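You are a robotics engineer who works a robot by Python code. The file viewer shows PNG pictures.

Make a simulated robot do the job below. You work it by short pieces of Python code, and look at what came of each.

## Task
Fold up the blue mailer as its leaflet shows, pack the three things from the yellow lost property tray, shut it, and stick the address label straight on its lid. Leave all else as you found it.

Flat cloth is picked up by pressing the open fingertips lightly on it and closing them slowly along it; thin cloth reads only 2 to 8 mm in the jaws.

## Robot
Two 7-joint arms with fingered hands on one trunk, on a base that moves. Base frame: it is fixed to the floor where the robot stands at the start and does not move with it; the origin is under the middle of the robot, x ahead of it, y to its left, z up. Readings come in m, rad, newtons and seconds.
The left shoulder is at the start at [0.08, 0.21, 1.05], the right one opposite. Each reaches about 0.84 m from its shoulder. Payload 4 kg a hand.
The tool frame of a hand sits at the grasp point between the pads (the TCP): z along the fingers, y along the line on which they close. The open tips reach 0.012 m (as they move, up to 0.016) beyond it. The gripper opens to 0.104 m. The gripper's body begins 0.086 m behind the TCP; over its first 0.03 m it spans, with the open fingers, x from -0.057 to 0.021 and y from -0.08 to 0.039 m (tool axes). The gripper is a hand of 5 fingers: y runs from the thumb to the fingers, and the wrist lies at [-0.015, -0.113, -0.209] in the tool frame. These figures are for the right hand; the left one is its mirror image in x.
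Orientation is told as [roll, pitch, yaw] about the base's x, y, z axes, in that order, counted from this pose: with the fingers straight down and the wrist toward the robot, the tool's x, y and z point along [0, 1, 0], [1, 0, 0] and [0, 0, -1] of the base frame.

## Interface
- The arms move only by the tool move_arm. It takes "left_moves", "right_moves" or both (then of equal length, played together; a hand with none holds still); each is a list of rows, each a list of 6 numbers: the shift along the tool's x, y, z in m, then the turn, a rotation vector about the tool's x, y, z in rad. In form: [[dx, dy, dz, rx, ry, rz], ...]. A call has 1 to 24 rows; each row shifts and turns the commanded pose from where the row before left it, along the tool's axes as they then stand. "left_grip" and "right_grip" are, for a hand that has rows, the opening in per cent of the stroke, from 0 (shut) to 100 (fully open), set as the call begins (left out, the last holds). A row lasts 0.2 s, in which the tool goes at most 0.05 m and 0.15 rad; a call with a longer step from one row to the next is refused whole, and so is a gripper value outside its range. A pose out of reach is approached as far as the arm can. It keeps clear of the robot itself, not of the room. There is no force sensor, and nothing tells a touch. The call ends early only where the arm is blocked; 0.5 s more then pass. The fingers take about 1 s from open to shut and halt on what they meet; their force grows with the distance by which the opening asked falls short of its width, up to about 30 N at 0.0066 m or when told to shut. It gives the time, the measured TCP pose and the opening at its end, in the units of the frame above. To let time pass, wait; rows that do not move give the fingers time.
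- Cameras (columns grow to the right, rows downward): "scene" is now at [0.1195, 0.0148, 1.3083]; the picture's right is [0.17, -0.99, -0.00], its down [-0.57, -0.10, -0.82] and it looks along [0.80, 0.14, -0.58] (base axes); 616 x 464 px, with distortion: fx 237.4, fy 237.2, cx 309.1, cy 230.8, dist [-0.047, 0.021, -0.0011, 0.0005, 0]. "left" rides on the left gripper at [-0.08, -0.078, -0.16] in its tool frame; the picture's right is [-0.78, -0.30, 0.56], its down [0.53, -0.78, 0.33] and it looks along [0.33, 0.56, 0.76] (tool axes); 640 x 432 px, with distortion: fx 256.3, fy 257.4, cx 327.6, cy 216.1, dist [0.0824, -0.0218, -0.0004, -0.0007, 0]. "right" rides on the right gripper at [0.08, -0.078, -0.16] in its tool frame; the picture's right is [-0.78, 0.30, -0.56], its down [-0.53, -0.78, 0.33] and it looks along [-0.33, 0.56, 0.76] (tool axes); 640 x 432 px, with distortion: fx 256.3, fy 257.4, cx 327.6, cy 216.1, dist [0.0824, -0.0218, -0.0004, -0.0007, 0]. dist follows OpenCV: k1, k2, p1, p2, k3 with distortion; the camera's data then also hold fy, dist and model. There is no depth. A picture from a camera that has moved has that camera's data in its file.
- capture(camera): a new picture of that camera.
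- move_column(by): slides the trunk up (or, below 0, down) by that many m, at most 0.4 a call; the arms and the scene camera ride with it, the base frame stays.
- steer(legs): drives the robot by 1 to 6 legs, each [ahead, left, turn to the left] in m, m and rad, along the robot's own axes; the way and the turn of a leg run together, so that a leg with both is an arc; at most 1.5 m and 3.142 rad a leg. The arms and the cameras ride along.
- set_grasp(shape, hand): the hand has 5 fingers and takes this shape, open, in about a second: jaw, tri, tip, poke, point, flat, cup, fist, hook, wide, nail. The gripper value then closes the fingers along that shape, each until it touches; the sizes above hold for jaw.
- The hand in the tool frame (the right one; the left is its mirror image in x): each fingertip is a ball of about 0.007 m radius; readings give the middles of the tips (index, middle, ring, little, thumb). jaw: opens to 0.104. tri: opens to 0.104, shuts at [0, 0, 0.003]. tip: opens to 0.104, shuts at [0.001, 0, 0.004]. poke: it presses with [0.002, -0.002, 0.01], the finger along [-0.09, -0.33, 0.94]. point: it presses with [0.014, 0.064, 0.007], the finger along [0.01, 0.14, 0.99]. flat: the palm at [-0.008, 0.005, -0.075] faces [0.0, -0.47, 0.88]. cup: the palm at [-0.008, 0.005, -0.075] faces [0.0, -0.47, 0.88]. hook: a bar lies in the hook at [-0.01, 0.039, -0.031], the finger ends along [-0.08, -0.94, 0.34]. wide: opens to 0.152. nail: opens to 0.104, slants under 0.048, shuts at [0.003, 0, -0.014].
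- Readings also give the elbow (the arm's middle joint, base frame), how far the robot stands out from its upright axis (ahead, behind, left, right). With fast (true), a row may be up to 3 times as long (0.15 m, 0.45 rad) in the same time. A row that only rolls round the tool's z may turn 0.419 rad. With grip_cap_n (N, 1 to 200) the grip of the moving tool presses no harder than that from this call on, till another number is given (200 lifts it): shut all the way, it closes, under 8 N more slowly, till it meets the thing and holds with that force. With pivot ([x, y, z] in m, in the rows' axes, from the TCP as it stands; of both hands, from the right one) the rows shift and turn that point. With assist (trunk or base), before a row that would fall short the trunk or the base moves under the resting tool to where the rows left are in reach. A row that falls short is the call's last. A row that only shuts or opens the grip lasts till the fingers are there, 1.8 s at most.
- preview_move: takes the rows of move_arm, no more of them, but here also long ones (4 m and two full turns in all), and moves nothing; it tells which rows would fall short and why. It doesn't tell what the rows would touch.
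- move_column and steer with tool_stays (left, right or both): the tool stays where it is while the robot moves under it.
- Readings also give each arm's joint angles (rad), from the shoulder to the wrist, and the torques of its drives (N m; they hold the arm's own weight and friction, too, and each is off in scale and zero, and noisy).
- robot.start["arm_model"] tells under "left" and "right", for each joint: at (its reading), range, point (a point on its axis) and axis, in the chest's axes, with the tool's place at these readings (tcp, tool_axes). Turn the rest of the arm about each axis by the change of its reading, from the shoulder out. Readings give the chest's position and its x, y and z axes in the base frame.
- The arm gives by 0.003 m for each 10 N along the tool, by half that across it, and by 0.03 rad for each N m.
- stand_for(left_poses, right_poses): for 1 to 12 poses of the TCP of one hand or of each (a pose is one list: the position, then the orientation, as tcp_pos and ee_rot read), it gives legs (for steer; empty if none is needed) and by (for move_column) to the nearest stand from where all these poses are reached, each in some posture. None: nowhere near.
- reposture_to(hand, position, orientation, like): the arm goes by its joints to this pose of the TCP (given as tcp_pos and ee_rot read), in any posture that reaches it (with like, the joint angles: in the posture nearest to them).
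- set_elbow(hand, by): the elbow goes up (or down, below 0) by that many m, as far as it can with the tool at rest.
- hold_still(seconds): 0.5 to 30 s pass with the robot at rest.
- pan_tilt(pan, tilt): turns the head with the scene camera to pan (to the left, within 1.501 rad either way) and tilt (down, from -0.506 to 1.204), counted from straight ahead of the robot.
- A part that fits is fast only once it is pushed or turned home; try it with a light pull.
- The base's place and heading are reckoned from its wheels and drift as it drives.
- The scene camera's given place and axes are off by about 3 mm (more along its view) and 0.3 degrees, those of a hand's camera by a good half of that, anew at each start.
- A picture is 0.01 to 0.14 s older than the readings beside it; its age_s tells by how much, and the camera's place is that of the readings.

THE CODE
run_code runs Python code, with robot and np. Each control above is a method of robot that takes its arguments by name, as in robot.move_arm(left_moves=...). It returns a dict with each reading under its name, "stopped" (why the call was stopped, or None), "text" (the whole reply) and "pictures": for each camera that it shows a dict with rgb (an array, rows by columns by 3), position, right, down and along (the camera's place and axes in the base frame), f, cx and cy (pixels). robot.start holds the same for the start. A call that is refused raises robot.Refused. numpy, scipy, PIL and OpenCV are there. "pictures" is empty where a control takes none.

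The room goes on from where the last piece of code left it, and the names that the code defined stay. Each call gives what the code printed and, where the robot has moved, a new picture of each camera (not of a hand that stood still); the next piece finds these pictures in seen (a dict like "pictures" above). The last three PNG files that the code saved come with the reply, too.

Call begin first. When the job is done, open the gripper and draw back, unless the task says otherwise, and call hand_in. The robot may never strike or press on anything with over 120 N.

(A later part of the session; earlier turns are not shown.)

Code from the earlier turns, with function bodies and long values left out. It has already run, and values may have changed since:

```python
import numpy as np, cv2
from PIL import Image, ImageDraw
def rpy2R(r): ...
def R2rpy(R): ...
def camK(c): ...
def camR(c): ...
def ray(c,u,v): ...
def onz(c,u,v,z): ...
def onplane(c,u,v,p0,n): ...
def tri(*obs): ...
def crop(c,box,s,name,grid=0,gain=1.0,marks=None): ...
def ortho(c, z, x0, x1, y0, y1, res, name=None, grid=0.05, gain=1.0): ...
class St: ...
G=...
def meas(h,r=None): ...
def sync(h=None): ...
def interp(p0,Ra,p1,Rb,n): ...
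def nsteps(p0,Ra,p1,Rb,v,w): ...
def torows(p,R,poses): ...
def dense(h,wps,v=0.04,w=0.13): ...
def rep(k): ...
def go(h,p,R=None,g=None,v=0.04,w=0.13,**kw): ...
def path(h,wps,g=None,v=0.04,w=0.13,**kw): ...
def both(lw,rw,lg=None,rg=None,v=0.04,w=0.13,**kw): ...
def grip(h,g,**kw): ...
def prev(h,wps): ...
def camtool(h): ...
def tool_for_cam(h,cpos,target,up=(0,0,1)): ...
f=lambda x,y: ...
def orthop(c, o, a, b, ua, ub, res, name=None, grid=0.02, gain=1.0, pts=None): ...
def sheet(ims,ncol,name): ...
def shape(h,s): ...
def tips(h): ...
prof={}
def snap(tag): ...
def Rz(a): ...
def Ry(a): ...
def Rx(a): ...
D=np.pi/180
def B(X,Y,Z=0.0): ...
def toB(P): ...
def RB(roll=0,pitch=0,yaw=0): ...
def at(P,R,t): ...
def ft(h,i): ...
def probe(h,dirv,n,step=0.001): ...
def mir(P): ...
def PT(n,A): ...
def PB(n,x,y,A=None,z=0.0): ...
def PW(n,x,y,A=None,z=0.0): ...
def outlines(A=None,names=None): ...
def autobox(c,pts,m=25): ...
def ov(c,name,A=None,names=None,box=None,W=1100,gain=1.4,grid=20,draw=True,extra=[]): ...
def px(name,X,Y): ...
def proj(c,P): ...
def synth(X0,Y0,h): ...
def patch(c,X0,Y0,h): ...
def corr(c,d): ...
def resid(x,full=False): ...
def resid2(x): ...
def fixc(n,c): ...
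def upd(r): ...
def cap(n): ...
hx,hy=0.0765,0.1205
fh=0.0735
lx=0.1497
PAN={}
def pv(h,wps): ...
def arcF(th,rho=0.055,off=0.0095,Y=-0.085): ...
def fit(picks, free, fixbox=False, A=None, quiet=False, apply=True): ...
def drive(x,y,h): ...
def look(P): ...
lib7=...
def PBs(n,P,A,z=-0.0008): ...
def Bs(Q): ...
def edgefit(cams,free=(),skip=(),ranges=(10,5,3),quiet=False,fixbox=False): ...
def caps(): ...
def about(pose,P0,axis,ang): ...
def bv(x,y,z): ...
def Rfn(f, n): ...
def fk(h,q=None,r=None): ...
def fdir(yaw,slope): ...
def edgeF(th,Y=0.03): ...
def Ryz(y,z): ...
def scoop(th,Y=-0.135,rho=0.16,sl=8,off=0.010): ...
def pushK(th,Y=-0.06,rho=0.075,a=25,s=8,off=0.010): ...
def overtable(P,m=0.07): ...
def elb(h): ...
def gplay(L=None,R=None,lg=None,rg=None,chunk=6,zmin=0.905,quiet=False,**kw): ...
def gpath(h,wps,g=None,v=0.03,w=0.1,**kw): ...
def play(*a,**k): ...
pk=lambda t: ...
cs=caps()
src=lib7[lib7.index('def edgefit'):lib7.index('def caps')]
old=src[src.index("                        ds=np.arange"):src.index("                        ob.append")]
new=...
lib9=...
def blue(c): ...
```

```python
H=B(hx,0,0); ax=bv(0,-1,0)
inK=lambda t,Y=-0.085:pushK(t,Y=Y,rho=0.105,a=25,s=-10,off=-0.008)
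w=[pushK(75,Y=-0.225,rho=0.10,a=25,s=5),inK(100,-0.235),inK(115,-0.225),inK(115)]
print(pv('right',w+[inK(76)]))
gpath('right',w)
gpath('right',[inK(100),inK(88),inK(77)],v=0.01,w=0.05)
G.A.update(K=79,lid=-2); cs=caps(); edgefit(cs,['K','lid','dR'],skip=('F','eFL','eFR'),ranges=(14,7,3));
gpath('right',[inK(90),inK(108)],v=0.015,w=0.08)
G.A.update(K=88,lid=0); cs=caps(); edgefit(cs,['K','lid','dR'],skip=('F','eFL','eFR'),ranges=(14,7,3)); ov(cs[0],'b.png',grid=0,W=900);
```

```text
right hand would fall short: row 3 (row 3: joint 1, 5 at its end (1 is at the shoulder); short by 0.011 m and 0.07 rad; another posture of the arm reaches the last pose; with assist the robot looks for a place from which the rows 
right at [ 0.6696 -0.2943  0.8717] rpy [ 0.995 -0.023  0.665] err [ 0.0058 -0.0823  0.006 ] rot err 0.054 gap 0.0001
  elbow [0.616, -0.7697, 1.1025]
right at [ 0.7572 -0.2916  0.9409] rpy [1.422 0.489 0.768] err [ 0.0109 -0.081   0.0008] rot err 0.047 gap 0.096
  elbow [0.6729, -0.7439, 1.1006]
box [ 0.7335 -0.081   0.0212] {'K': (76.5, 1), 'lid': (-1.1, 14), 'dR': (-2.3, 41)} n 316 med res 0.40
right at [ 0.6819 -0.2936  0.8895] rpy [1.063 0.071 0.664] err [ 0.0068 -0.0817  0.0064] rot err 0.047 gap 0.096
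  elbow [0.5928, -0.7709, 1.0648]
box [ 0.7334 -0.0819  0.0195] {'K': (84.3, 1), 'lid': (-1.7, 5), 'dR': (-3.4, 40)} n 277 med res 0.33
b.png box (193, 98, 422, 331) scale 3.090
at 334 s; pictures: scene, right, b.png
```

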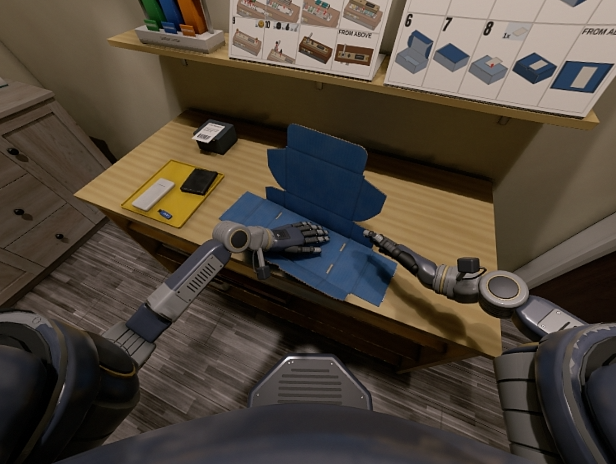

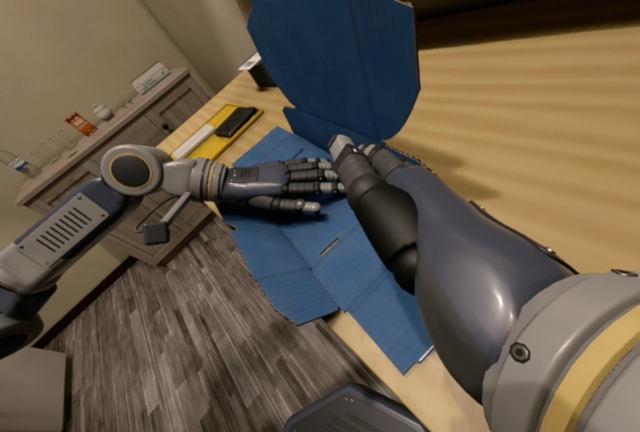

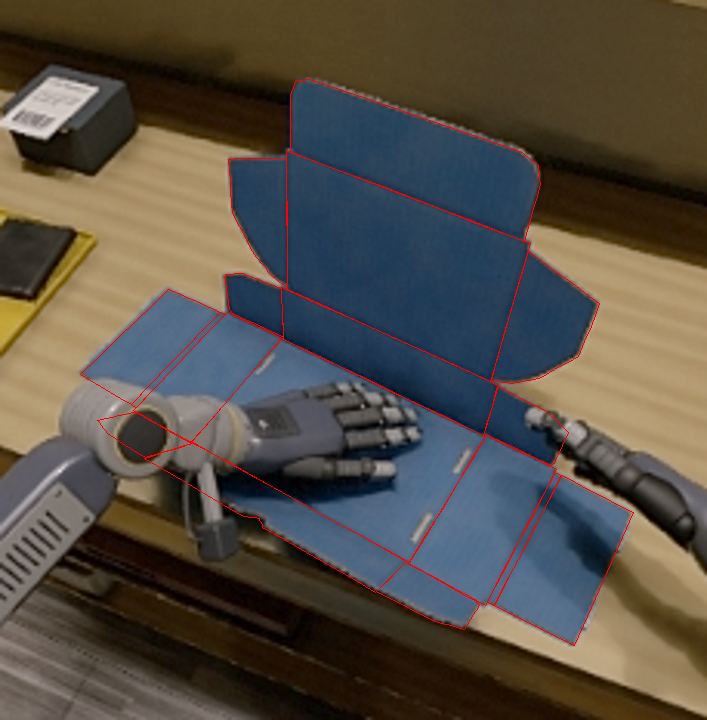

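```python
lib10=r'''
class Halt(Exception): pass
def play(L=None,R=None,lg=None,rg=None,quiet=False,tol=0.016,**kw):
    P={k:list(v) for k,v in(('left',L),('right',R)) if v is not None}
    n=max(len(v) for v in P.values())
    for k in P: P[k]+= [P[k][-1] if P[k] else G.cmd[k]]*(n-len(P[k]))
    gr={'left':lg,'right':rg}; r=None; nch=int(np.ceil(n/24)); sz=int(np.ceil(n/nch))
    for i in range(0,n,sz):
        a={k+'_moves':torows(*G.cmd[k],P[k][i:i+sz]) for k in P}
        t=robot.preview_move(**a)['text']
        if 'fall short' in t: raise Halt('preview: '+t[:400])
        a.update(kw)
        for k in P:
            if gr[k] is not None and i==0: a[k+'_grip']=float(gr[k])
        r=upd(robot.move_arm(**a))
        for k in P: G.cmd[k]=P[k][i:i+sz][-1]
        if r.get('stopped'): sync(); raise Halt(r['stopped'])
        for k in P:
            e=np.linalg.norm(meas(k)[0]-G.cmd[k][0])
            if e>tol or 'short' in r['text']: rep(k); sync(k); raise Halt('off track %.3f '%e+r['text'][:300])
    if not quiet:
        for k in P: rep(k)
    return r
'''
open('lib10.py','w').write(lib10); exec(lib10)
sync('right'); print(G.last['right_joint angles'],toB(tips('right')))
H=B(hx,0,0); ax=bv(0,-1,0)
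p,R=G.cmd['right']
w=[(p+bv(0.02,-0.05,0.0),R),pushK(85,Y=-0.23,rho=0.09,a=25,s=5),pushK(68,Y=-0.22,rho=0.09,a=25,s=5),pk(68)]
print(pv('right',w+[pk(110)]))
```

```text
[1.782, 1.241, -2.187, 2.105, 2.142, -0.456, -0.065] [[ 0.0314 -0.1643  0.1215]
 [ 0.0429 -0.1653  0.099 ]
 [ 0.0449 -0.1821  0.0822]
 [ 0.0389 -0.2124  0.0708]
 [ 0.0062 -0.1914  0.1601]]
every row is in reach
at 334 s; pictures: scene
```

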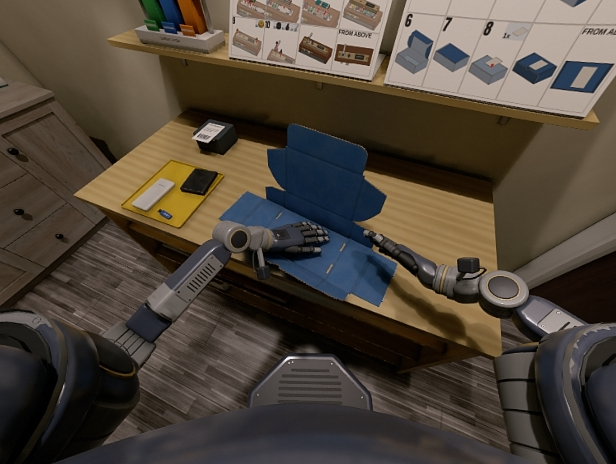

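```python
gpath('right',w)
gpath('right',[pk(85),pk(98),pk(108)],v=0.012,w=0.06); upd(robot.hold_still(seconds=2))
gpath('right',[pk(90),pk(70)],v=0.015,w=0.08)
G.A.update(K=87,lid=0); cs=caps(); edgefit(cs,['K','lid','dR'],skip=('F','eFL','eFR'),ranges=(14,7,3)); ov(cs[0],'b.png',grid=0,W=800);
```

```text
right at [ 0.8065 -0.2135  0.918 ] rpy [1.734 0.549 1.213] err [ 0.0008 -0.0016 -0.0025] rot err 0.005 gap 0.096
  elbow [0.7435, -0.6035, 0.9875]
right at [ 0.7203 -0.2142  0.8823] rpy [1.079 0.207 0.963] err [ 0.0014 -0.0006 -0.0017] rot err 0.005 gap 0.096
  elbow [0.6993, -0.6763, 1.0006]
right at [ 0.8002 -0.2114  0.9186] rpy [1.693 0.538 1.193] err [-0.0007  0.0006 -0.0016] rot err 0.003 gap 0.096
  elbow [0.7384, -0.6115, 0.9912]
box [ 0.7334 -0.0806  0.0173] {'K': (97.4, 8), 'lid': (-0.6, 6), 'dR': (4.2, 37)} n 318 med res 0.43
b.png box (193, 112, 422, 331) scale 2.922
at 347 s; pictures: scene, right, b.png
```

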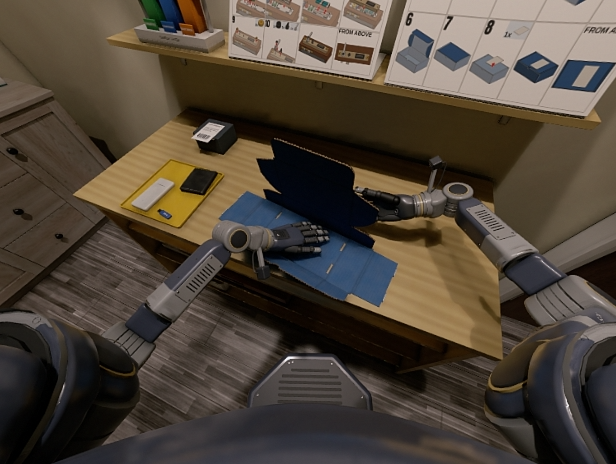

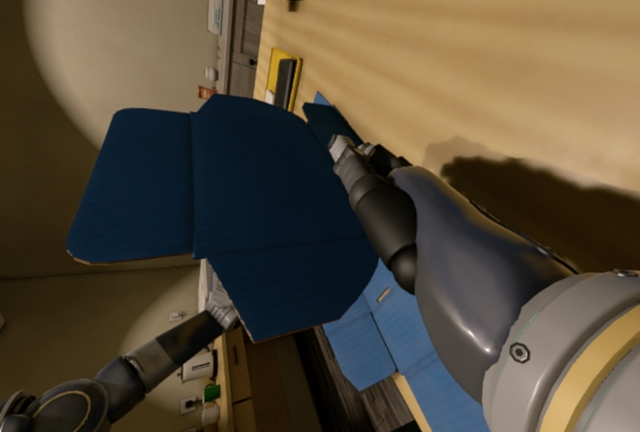

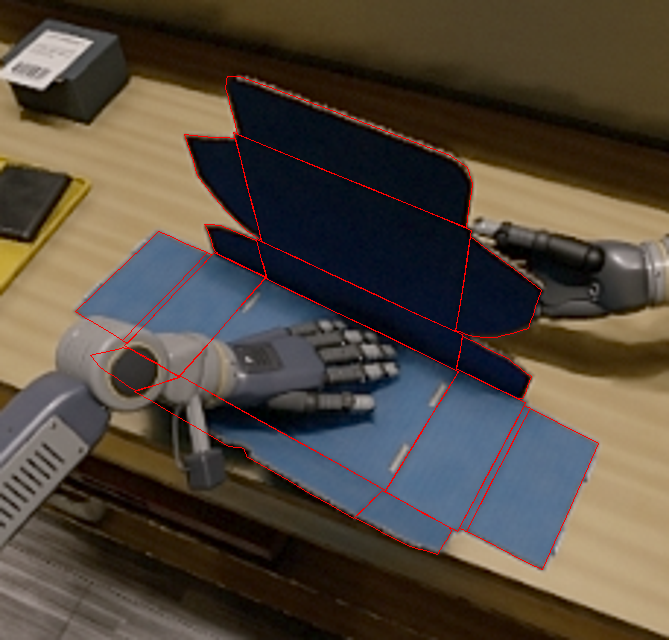

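```python
inK=lambda t,Y=-0.095:pushK(t,Y=Y,rho=0.125,a=25,s=-5,off=-0.008)
w=[pushK(72,Y=-0.2,rho=0.11,a=25,s=5),pushK(90,Y=-0.205,rho=0.12,a=25,s=5),inK(106,-0.205),inK(106)]
print(pv('right',w+[inK(87)]))
gpath('right',w)
gpath('right',[inK(97),inK(87.5)],v=0.006,w=0.04)
gpath('right',[inK(100)],v=0.015,w=0.08)
G.A.update(K=88,lid=0); cs=caps(); edgefit(cs,['K','lid','dR'],skip=('F','eFL','eFR'),ranges=(14,7,3)); ov(cs[0],'b.png',grid=0,W=800);
```

```text
every row is in reach
right at [ 0.6768 -0.2299  0.9089] rpy [1.068 0.106 0.733] err [-0.0002  0.0002 -0.0027] rot err 0.007 gap 0.096
  elbow [0.705, -0.7208, 1.1201]
right at [ 0.726  -0.2298  0.9471] rpy [1.288 0.34  0.781] err [ 0.0012 -0.0007 -0.001 ] rot err 0.003 gap 0.096
  elbow [0.7057, -0.7182, 1.0964]
right at [ 0.693  -0.2294  0.9235] rpy [1.139 0.182 0.742] err [ 0.0018  0.0004 -0.0016] rot err 0.005 gap 0.096
  elbow [0.6999, -0.7242, 1.1018]
box [ 0.7334 -0.0812  0.019 ] {'K': (85.5, 1), 'lid': (-0.2, 6), 'dR': (-0.3, 42)} n 279 med res 0.34
b.png box (193, 98, 422, 331) scale 2.747
at 356 s; pictures: scene, right, b.png
```

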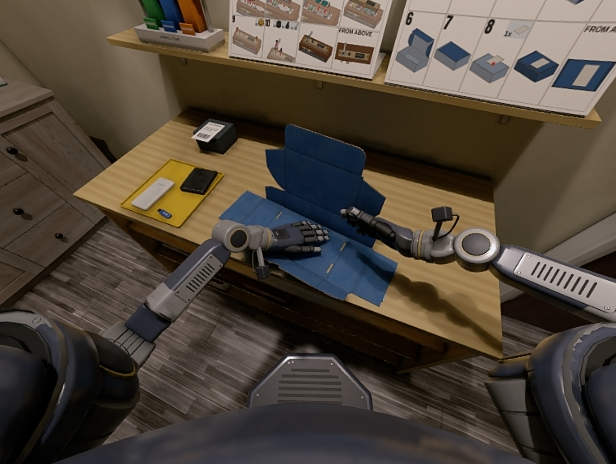

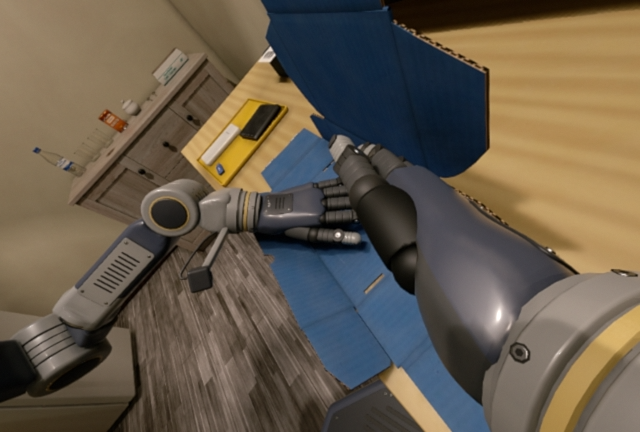

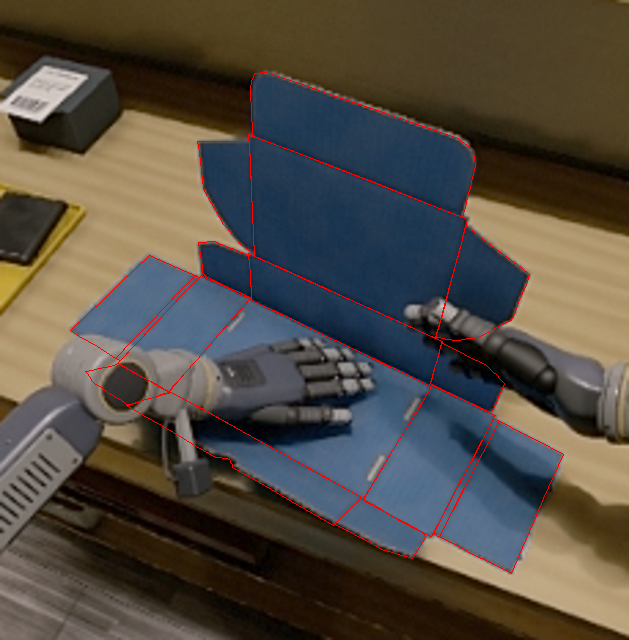

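```python
def rel(x,y,z):
    X,Y,Hd=G.last['robot x, y, heading']; return np.array([X,Y,0])+Rz(Hd)@[x,y,z]
def relR(r,p,y): return Rz(G.last['robot x, y, heading'][2])@rpy2R([r*D,p*D,y*D])
p,R=G.cmd['right']
gpath('right',[(p+bv(0.0,-0.11,0.02),R),(rel(0.40,-0.36,1.12),relR(0,0,0))])
p,R=G.cmd['left']
gpath('left',[(p+bv(-0.01,0.0,0.05),R),(p+bv(-0.06,0.08,0.16),R),(rel(0.40,0.36,1.12),relR(0,0,0))])
shape('left','jaw'); shape('right','point')
```

```text
right at [ 0.8661 -0.4575  1.1199] rpy [-0.001  0.001  0.543] err [ 0.0016  0.0005 -0.0001] rot err 0.002 gap 0.096
  elbow [0.6691, -0.7491, 1.1568]
left at [0.4895 0.1572 1.1193] rpy [ 0.001 -0.002  0.544] err [-0.0023 -0.0009 -0.0007] rot err 0.002 gap 0.0001
  elbow [0.1587, 0.1323, 1.1328]
at 371 s; pictures: scene, right, left
```

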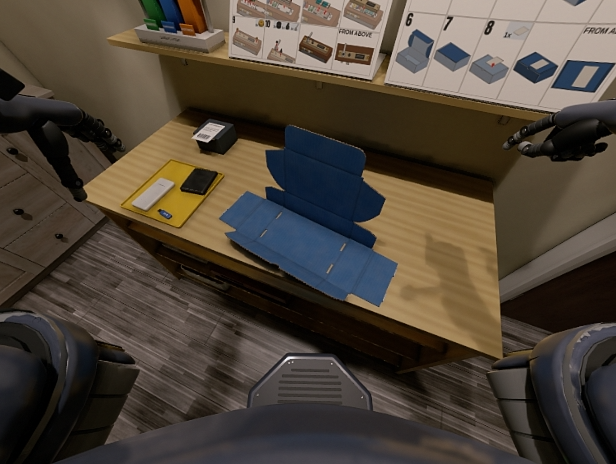

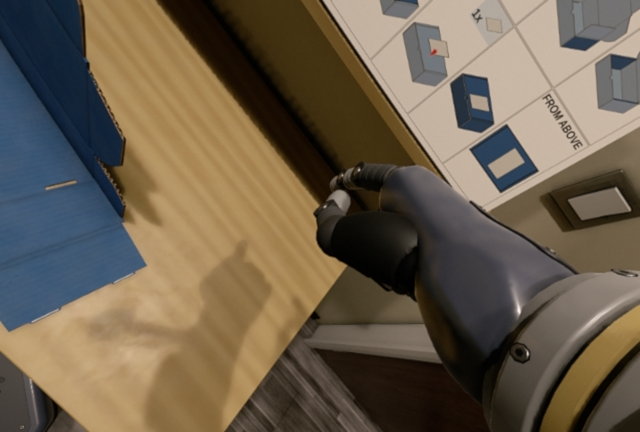

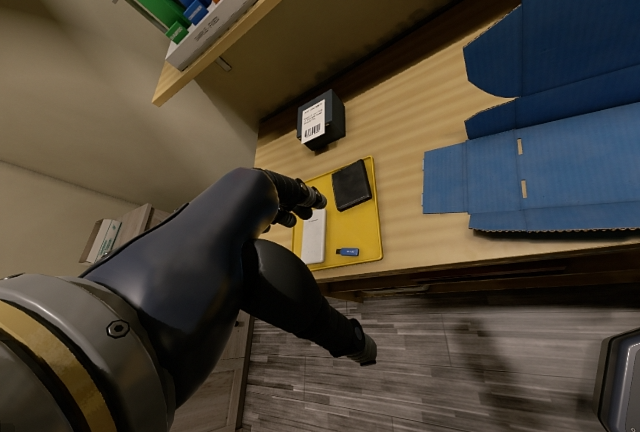

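```python
X,Y,Hd=G.last['robot x, y, heading']; d=Rz(Hd).T@np.array([0.21-X,0,0])
r=upd(robot.steer(legs=[[float(d[0]),float(d[1]),0.0],[0.0,0.0,float(0.02-Hd)]])); sync()
drive(0.21,-0.09,0.02); look(B(0.0,0,0.08))
cs=caps(); edgefit(cs[:1],[],ranges=(14,7,3)); edgefit(cs,['F','K','lid'],ranges=(7,3)); ov(cs[0],'b.png',grid=0,W=1000);
```

```text
[0.2056, -0.0961, 0.023]
box [ 0.7303 -0.0776  0.03  ] {} n 217 med res 0.41
box [ 0.7292 -0.0771  0.0308] {'F': (45.9, 33), 'K': (86.6, 2), 'lid': (-1.3, 8)} n 407 med res 0.30
b.png box (189, 107, 425, 291) scale 4.237
at 377 s; pictures: scene, right, left, b.png
```

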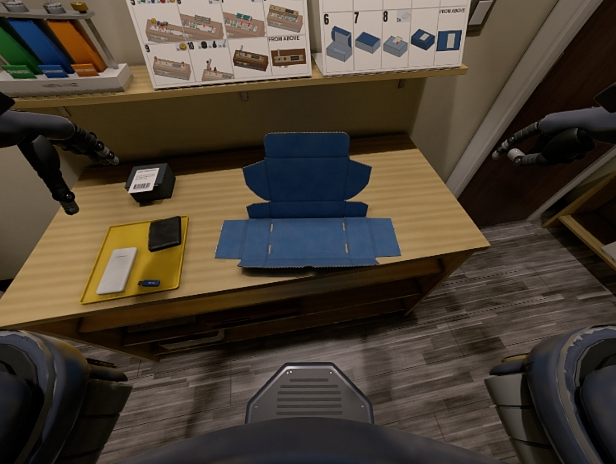

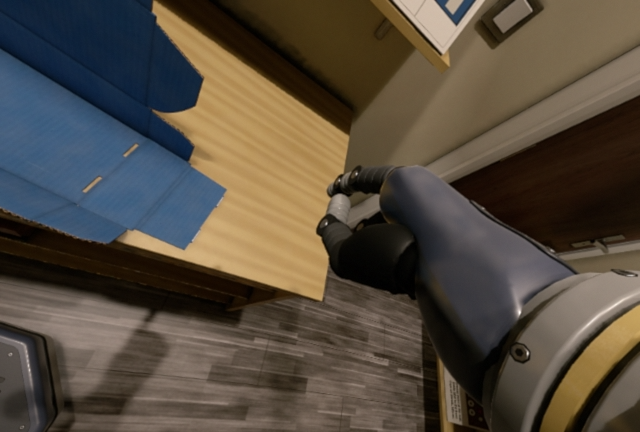

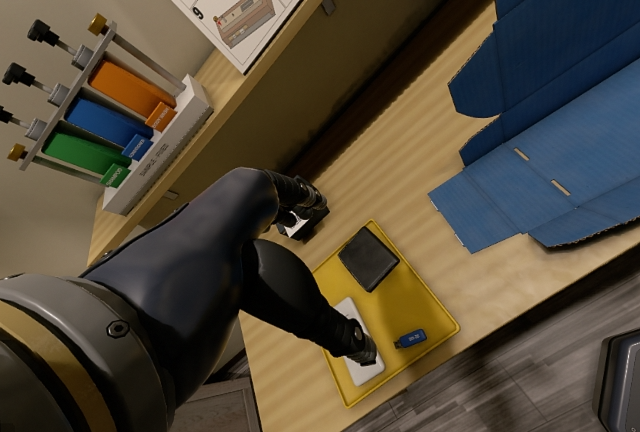

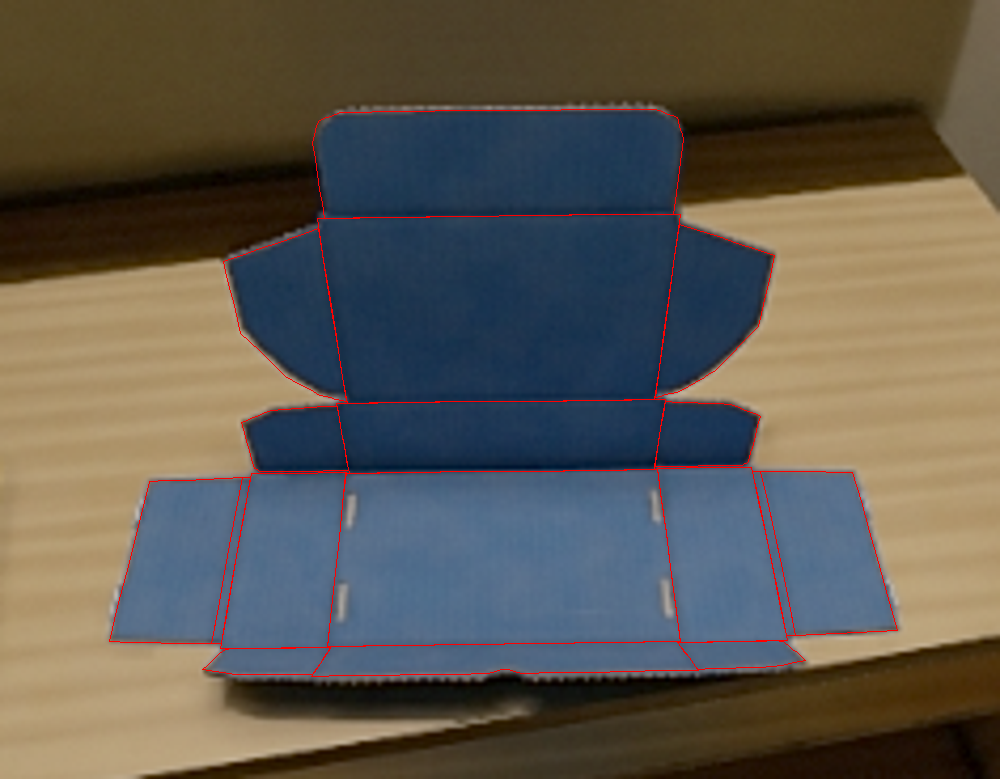

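```python
Rl=RB(0,0,-85)
gpath('left',[(B(-0.06,0.17,0.2),RB(0,0,-60)),(B(-0.005,0.02,0.12),Rl),(B(0.002,0.0,0.025),Rl)],g=100)
go('left',B(0.002,0.0,0.0055),v=0.006); print(G.last['left_joint torques'])
tp=np.array([0.0136,0.063,0.0]); Rf=RB(0,-28,38)
aF=lambda t:at(arcF(t,rho=0.058,Y=-0.035),Rf,tp)
w=[at(B(-0.16,-0.2,0.12),Rf,tp),at(B(-0.17,-0.06,0.06),Rf,tp),at(B(-0.16,-0.035,0.028),Rf,tp)]
w2=[aF(t) for t in (42,55,70,85,100,112,122)]
print(pv('right',w+w2))
```

```text
left at [ 0.7323 -0.0768  0.8078] rpy [ 0.004 -0.001 -1.45 ] err [ 0.0011  0.0002 -0.0002] rot err 0.005 gap 0.1008
  elbow [0.5115, 0.2411, 0.9944]
left at [ 0.7324 -0.0773  0.7933] rpy [ 0.007 -0.014 -1.451] err [ 0.0012 -0.0003  0.0048] rot err 0.016 gap 0.1007
[-0.49, 9.52, 2.57, 2.8, 0.15, 0.03, -0.04]
every row is in reach
at 385 s; pictures: scene, left
```

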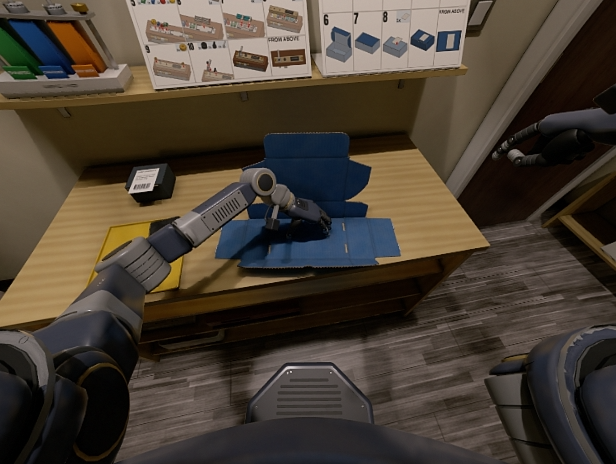

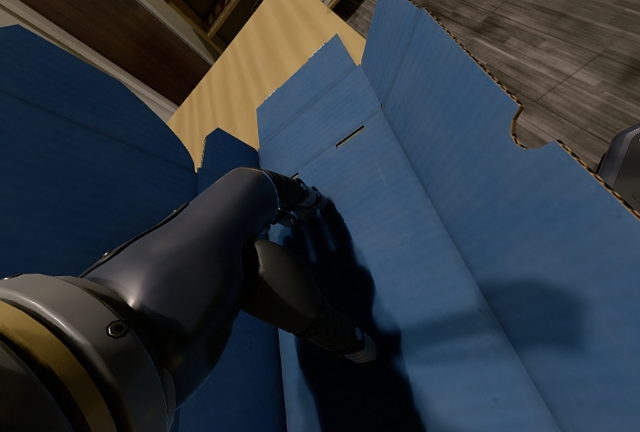

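```python
gpath('right',w)
gpath('right',w2,v=0.008); rep('left'); upd(robot.hold_still(seconds=10))
G.A.update(F=116); cs=caps(); edgefit(cs,['F','K'],ranges=(14,7,3)); ov(cs[0],'a.png',grid=0,W=900)
gpath('right',[aF(100),aF(80),at(B(-0.14,-0.06,0.06),Rf,tp)],v=0.015)
G.A.update(F=90); cs=caps(); edgefit(cs,['F','K'],ranges=(14,7,3)); ov(cs[0],'b.png',grid=0,W=900); ov(cs[1],'c.png',grid=0,W=900);
```

```text
right at [ 0.5367 -0.1654  0.7807] rpy [ 0.003 -0.488  0.688] err [ 0.0004 -0.0024 -0.0007] rot err 0.005 gap 0.0
  elbow [0.2088, -0.0719, 0.9686]
right at [ 0.6412 -0.16    0.808 ] rpy [ 0.001 -0.49   0.7  ] err [-0.0012 -0.0002  0.0004] rot err 0.007 gap 0.0
  elbow [0.2626, -0.1171, 0.9127]
left at [ 0.7333 -0.0774  0.7939] rpy [ 0.008 -0.019 -1.444] err [ 0.0021 -0.0004  0.0054] rot err 0.022 gap 0.0957
box [ 0.7407 -0.076  -0.0068] {'F': (112.0, 85), 'K': (87.8, 1)} n 488 med res 0.82
a.png box (189, 105, 424, 281) scale 3.830
right at [ 0.5663 -0.1816  0.8129] rpy [ 0.003 -0.488  0.693] err [ 0.     -0.0005 -0.0005] rot err 0.003 gap 0.0962
  elbow [0.2282, -0.0937, 0.9401]
box [ 0.7516 -0.0748 -0.0237] {'F': (128.9, 39), 'K': (90.1, 1)} n 405 med res 1.12
b.png box (190, 105, 422, 279) scale 3.879
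c.png box (0, 0, 574, 432) scale 1.568
at 412 s; pictures: scene, right, left, a.png, b.png, c.png
```

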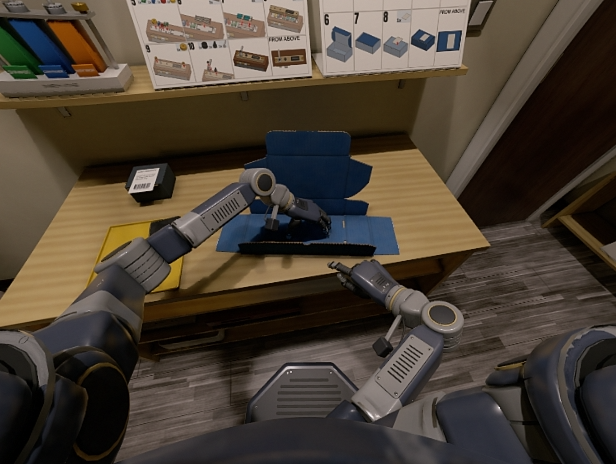

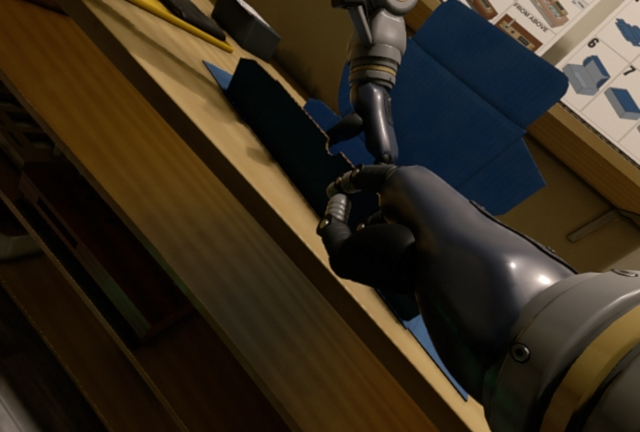

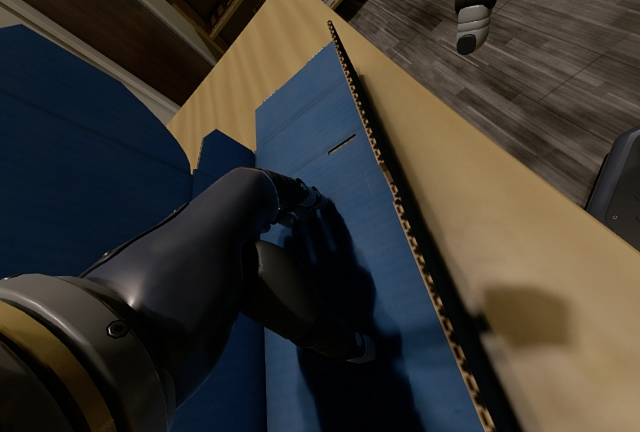

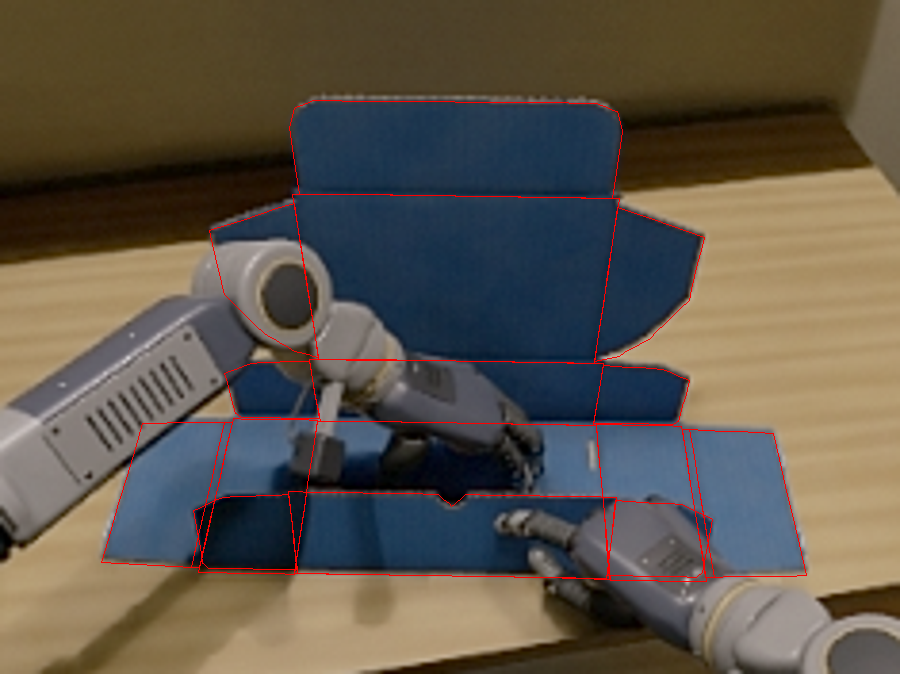

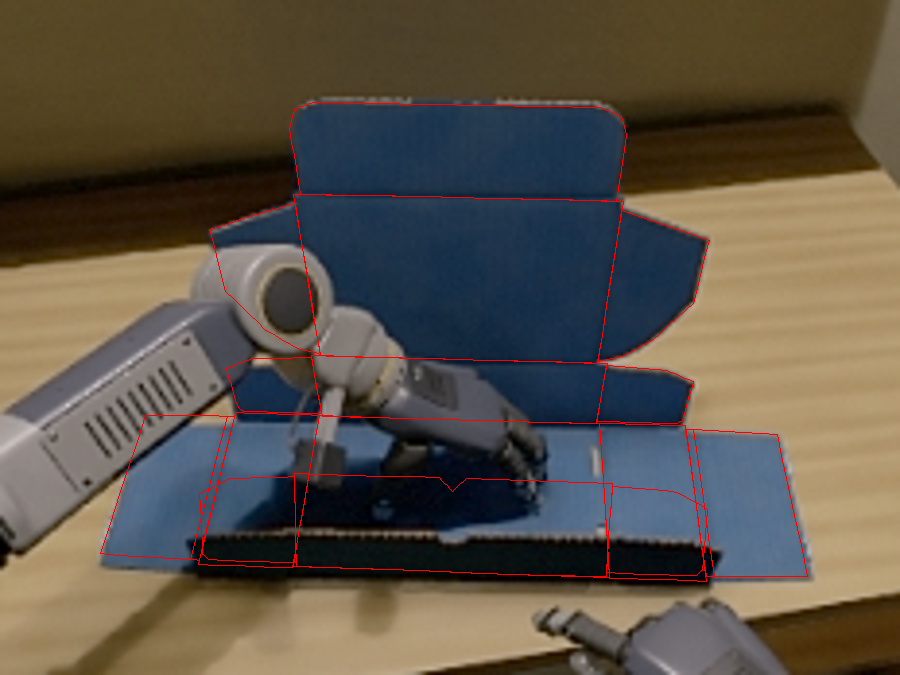

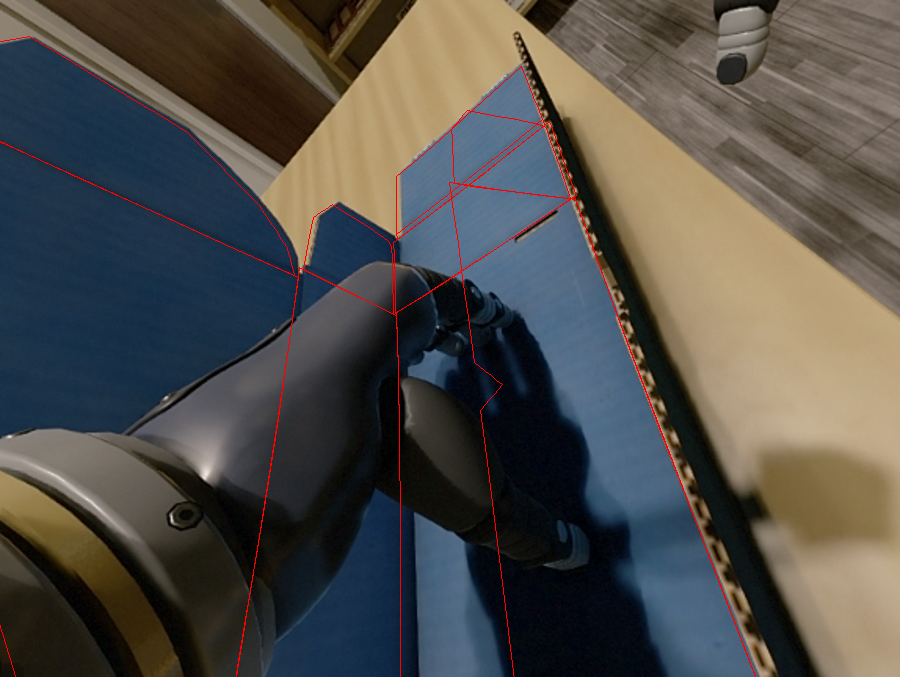

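```python
G.box=[0.738,-0.077,-0.01]; G.A.update(F=85,K=86)
fit([('IL',-0.071,0.272,px('b.png',102,563)),('IR',-0.071,-0.272,px('b.png',812,578)),('IR',0.071,-0.272,px('b.png',779,434)),('IR',0.071,-0.272,px('c.png',397,177)),('base',-0.0405,-0.1145,px('c.png',536,226)),
('eFL',-0.132,0.19,px('b.png',187,541)),('eFR',-0.132,-0.19,px('b.png',721,551)),('F',-hx-fh+0.01,0,px('b.png',455,543)),('F',-hx-fh,0.01,px('c.png',622,305)),('dR',lx+0.12,-0.174,px('b.png',709,239)),('dL',lx+0.12,0.174,px('b.png',210,232)),('dR',lx+0.12,-0.174,px('c.png',32,37))],['F','K'])
ov(cs[0],'b.png',grid=0,W=900); ov(cs[2],'a.png',grid=0,W=900);
```

```text
box [ 0.7433 -0.0768 -0.0051] {'F': 82.6, 'K': 88.5} res px [-0.3  1.4  0.3  0.6 -0.   0.8  1.1 -1.7 -1.7  1.3 -0.3  1.   1.   0.7 -0.3  0.5 -0.3  0.   0.3  0.4 -0.2  0.8 -0.9 -0.1]
b.png box (190, 106, 424, 280) scale 3.846
a.png box (177, 0, 598, 425) scale 1.694
at 412 s; pictures: b.png, a.png
```

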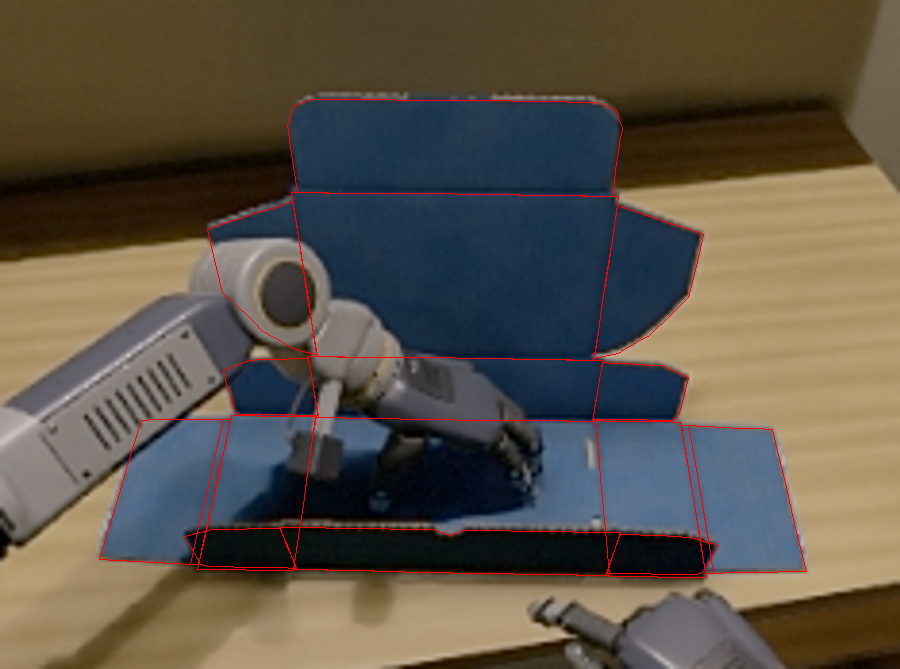

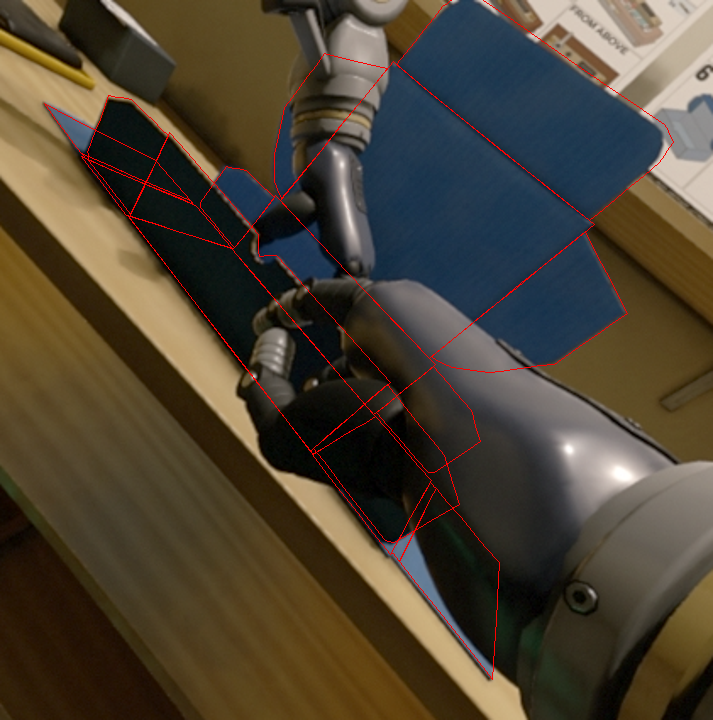

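```python
go('left',G.cmd['left'][0]+[0,0,0.02],v=0.01,quiet=True); Rl=RB(0,0,-85)
go('left',B(0.004,0.0,0.025),Rl,g=100,quiet=True); go('left',B(0.004,0.0,0.003),v=0.006); print(G.last['left_joint torques'])
Rf=RB(0,-22,45)
aF=lambda t:at(arcF(t,rho=0.062,Y=-0.03),Rf,tp)
gpath('right',[aF(70)]); gpath('right',[aF(t) for t in (85,100,112,126)],v=0.008); upd(robot.hold_still(seconds=10))
G.A.update(F=122); cs=caps(); edgefit(cs[:2],[],skip=('F','eFL','eFR','base','SL','SR'),ranges=(10,5,3)); ov(cs[0],'a.png',grid=0,W=900)
gpath('right',[aF(100),aF(80),at(B(-0.14,-0.06,0.06),Rf,tp)],v=0.015)
G.A.update(F=92); cs=caps(); edgefit(cs[:2],[],skip=('F','eFL','eFR','base','SL','SR'),ranges=(10,5,3)); ov(cs[0],'b.png',grid=0,W=900); ov(cs[1],'c.png',grid=0,W=900);
```

```text
left at [ 0.7487 -0.0771  0.793 ] rpy [ 0.006 -0.02  -1.485] err [ 0.0014 -0.0003  0.007 ] rot err 0.021 gap 0.094
[-0.3, 9.16, 1.52, 2.15, -0.27, -0.09, -0.11]
right at [ 0.6038 -0.157   0.8135] rpy [ 0.004 -0.377  0.783] err [-0.0008  0.     -0.0009] rot err 0.009 gap 0.0962
  elbow [0.2472, -0.1239, 0.9102]
right at [ 0.6619 -0.1571  0.8145] rpy [ 0.001 -0.384  0.791] err [-0.0016  0.0002 -0.0006] rot err 0.011 gap 0.0002
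  elbow [0.2829, -0.1815, 0.8698]
box [ 0.7442 -0.0774 -0.0103] {} n 186 med res 0.41
a.png box (190, 105, 424, 280) scale 3.846
right at [ 0.5719 -0.1862  0.8194] rpy [ 0.    -0.386  0.782] err [0.0003 0.0005 0.    ] rot err 0.003 gap 0.0962
  elbow [0.2284, -0.1324, 0.9092]
box [ 0.7441 -0.0781 -0.0077] {} n 206 med res 0.48
b.png box (190, 106, 424, 280) scale 3.846
c.png box (0, 0, 640, 432) scale 1.406
at 437 s; pictures: scene, right, left, a.png, b.png, c.png
```

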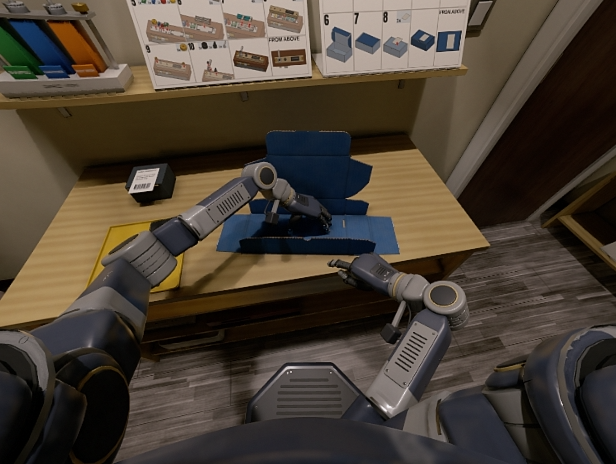

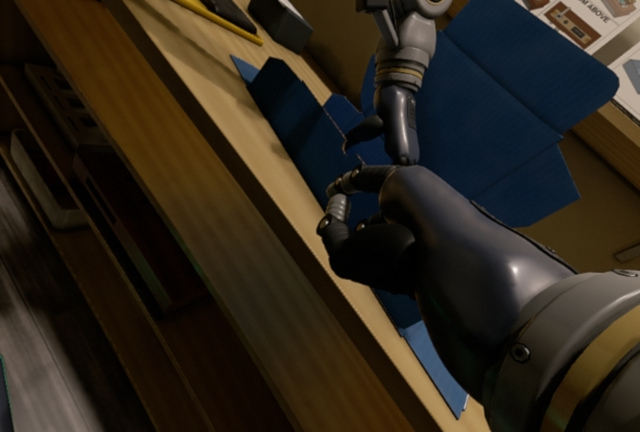

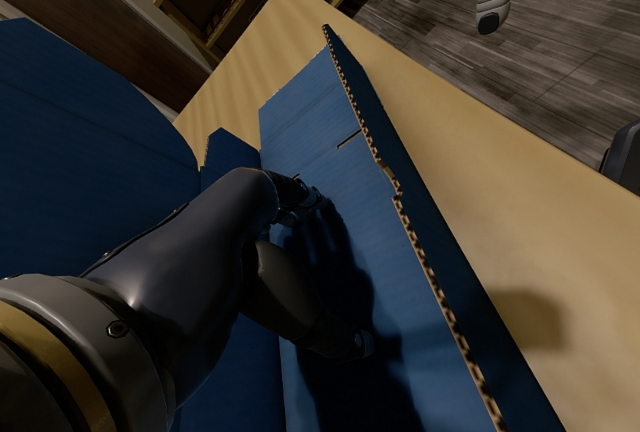

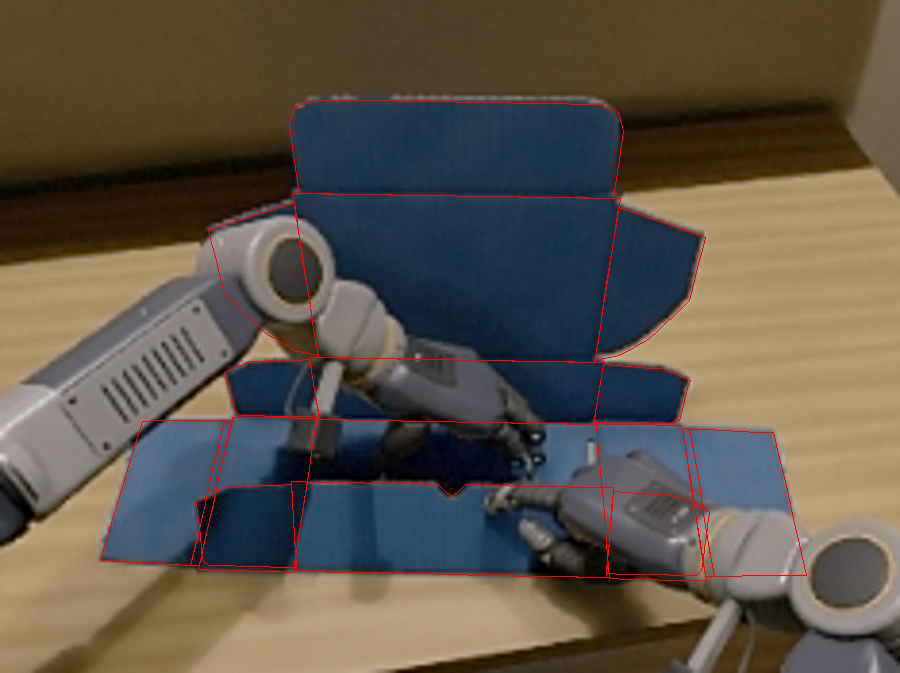

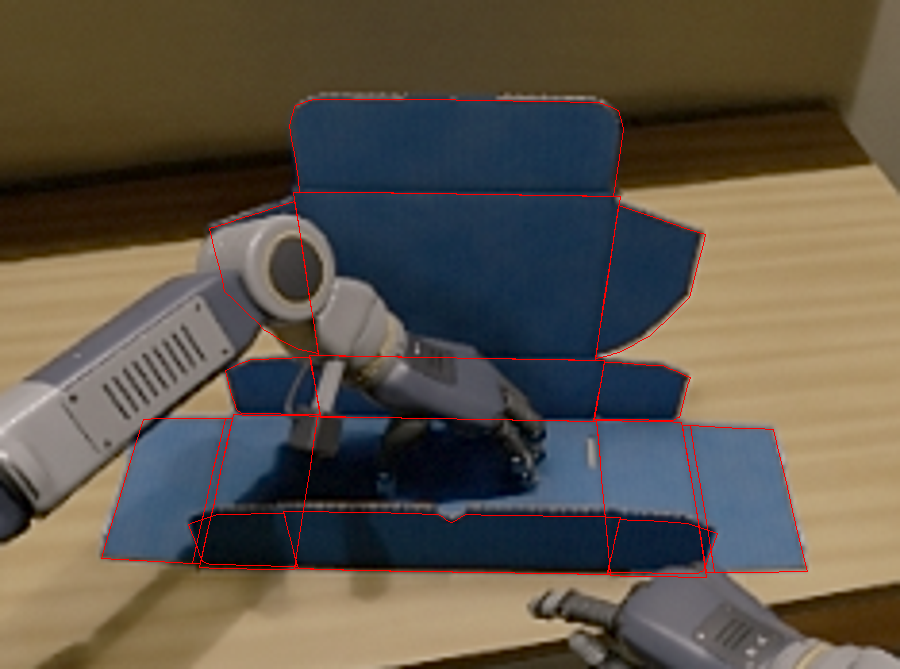

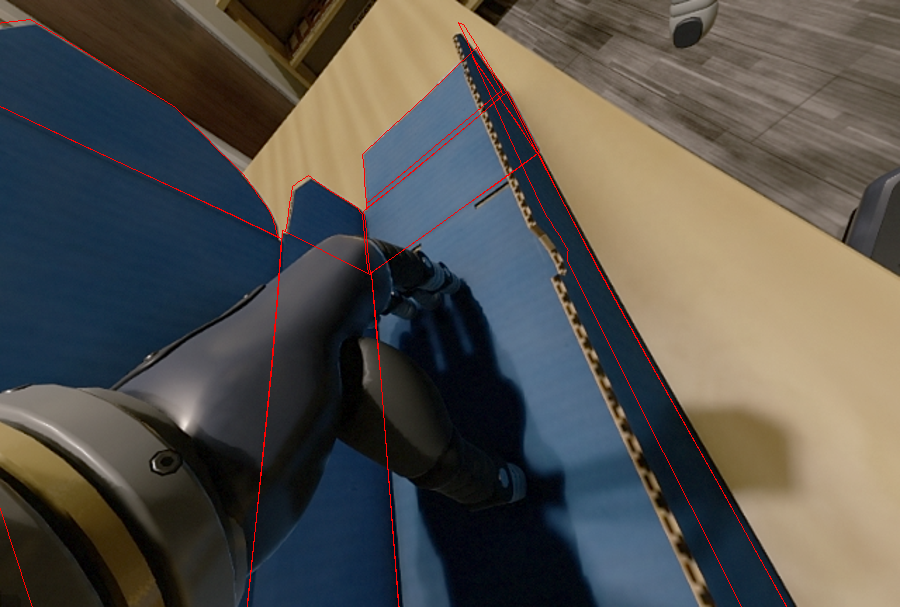

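```python
lib11=r'''
from scipy.optimize import brentq
MCP=np.array([[0.009,0.034,-0.085],[-0.011,0.039,-0.087],[-0.028,0.033,-0.088],[-0.043,0.022,-0.092],[0.012,-0.024,-0.100]])
LEN=[(0.046,0.024,0.019),(0.050,0.026,0.020),(0.048,0.025,0.019),(0.041,0.021,0.018),(0.049,0.035,0.026)]
def chain(m,t,L,out,k):
    d=np.linalg.norm(t-m); f=lambda a:np.abs(L[0]+L[1]*np.exp(1j*a)+L[2]*np.exp(1j*a*(1+k)))-d
    a=0 if f(0)<=0 else (brentq(f,0,2.0) if f(2.0)<0 else 2.0)
    z=np.cumsum([0,L[0],L[1]*np.exp(1j*a),L[2]*np.exp(1j*a*(1+k))]); z=z*d/z[-1]
    u=(t-m)/d; v=np.array(out,float); v=v-u*(u@v); v/=np.linalg.norm(v)
    return [m+u*p.real-v*p.imag for p in z]
def spheres(h,T):
    T=np.array(T,float).copy(); s=1 if h=='right' else -1; T[:,0]*=s; S=[];N=[]
    for i,nm in enumerate(['index','middle','ring','little','thumb']):
        u=T[i]-MCP[i]; out=[0,u[2],-u[1]] if i<4 else [0.3,-u[2],u[1]]
        J=chain(MCP[i],T[i],LEN[i],out,0.7 if i<4 else 1.0); rr=(0.0095,0.009,0.008,0.0075) if i<4 else (0.014,0.012,0.0095,0.0075)
        for j in range(3):
            for t in (0.25,0.5,0.75,1.0):
                S.append(np.r_[J[j]+(J[j+1]-J[j])*t,rr[j]+(rr[j+1]-rr[j])*t]); N.append(nm+('tip' if (j==2 and t>0.7) else str(j)))
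    fl=np.array([-0.015,-0.058,-0.137]); axv=np.array([0,0.6037,0.7972])
    for i in range(4):
        b=fl+axv*0.015+[(MCP[i][0]+0.015)*0.45,0,0]
        for t in np.linspace(0,1,7): S.append(np.r_[MCP[i]+(b-MCP[i])*t+[0,0,-0.004],0.011+0.011*t]); N.append('palm')
    e2=np.cross(axv,[1,0,0])
    for d in (0.004,0.025,0.05):
        for a in np.linspace(0,2*np.pi,10,endpoint=False): S.append(np.r_[fl-axv*d+0.028*(np.cos(a)*np.array([1,0,0])+np.sin(a)*e2),0.012]); N.append('flange')
    S.append(np.r_[-0.015,-0.113,-0.209,0.058]); N.append('wrist')
    S.append(np.r_[0.085,-0.085,-0.17,0.025]); N.append('cam')
    S=np.array(S); S[:,0]*=s; return S,np.array(N)
def pdist(Q,P):
    # Q points in panel frame (x,y,z), P polygon
    P=np.array(P,float); a=P; b=np.roll(P,-1,0); q=Q[:,None,:2]; e=b-a
    t=np.clip(((q-a)*e).sum(2)/(e*e).sum(1),0,1); d=np.linalg.norm(q-a-t[...,None]*e,axis=2).min(1)
    cr=((a[:,1]>q[...,1])!=(b[:,1]>q[...,1]))&(q[...,0]<e[:,0]*(q[...,1]-a[:,1])/np.where(e[:,1]==0,1e-12,e[:,1])+a[:,0])
    d=np.where(cr.sum(1)%2==1,0,d); return np.hypot(d,Q[:,2]+0.0012)-0.0012
def clear(h,pose,T=None,A=None,thr=0.008,ignore=()):
    A=G.A if A is None else A; S,N=spheres(h,G.last[h+'_fingertips'] if T is None else T)
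    W=pose[0]+S[:,:3]@pose[1].T; Q=toB(W); out=[]
    for n in PAN:
        R,t=PT(n,A); d=pdist((Q-t)@R,PAN[n][3])-S[:,3]
        ok=np.array([(n,x) not in ignore for x in N]); d=np.where(ok,d,9); j=d.argmin()
        if d[j]<thr: out.append('%s/%s %.0f'%(n,N[j],d[j]*1000))
    d=np.where([overtable(w,r) for w,r in zip(W,S[:,3])],Q[:,2]+0.0025-S[:,3],9); j=d.argmin()
    if d[j]<thr: out.append('table/%s %.0f'%(N[j],d[j]*1000))
    return out
def hands(pl,pr,Tl=None,Tr=None):
    a,na=spheres('left',G.last['left_fingertips'] if Tl is None else Tl); b,nb=spheres('right',G.last['right_fingertips'] if Tr is None else Tr)
    d=np.linalg.norm((pl[0]+a[:,:3]@pl[1].T)[:,None]-(pr[0]+b[:,:3]@pr[1].T)[None],axis=2)-a[:,3:]-b[:,3]; i,j=np.unravel_index(d.argmin(),d.shape)
    return '%s/%s %.0f'%(na[i],nb[j],d[i,j]*1000)
'''
open('lib11.py','w').write(lib11); exec(lib11)
ims=[]
for tag in ['jaw100','jaw0','point','poke','flat','nail40']:
    c,P,R,t=prof[tag]; c=fixc('scene',c); S,N=spheres('right',t); W=P+S[:,:3]@R.T
    box=(190,70,410,280); s=2.4; im=crop(c,box,s,'t.png',gain=1.8); d=ImageDraw.Draw(im); uv=proj(c,W)
    for (u,v),w_,r_ in zip(uv,W,S[:,3]):
        rr=r_*c['f']/((w_-c['position'])@c['along'])*s; X,Y=(u+.5-box[0])*s,(v+.5-box[1])*s; d.ellipse([X-rr,Y-rr,X+rr,Y+rr],outline=(0,200,0))
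    ims.append(im)
sheet(ims,3,'a.png')
```

```text
at 437 s; pictures: t.png, a.png
```

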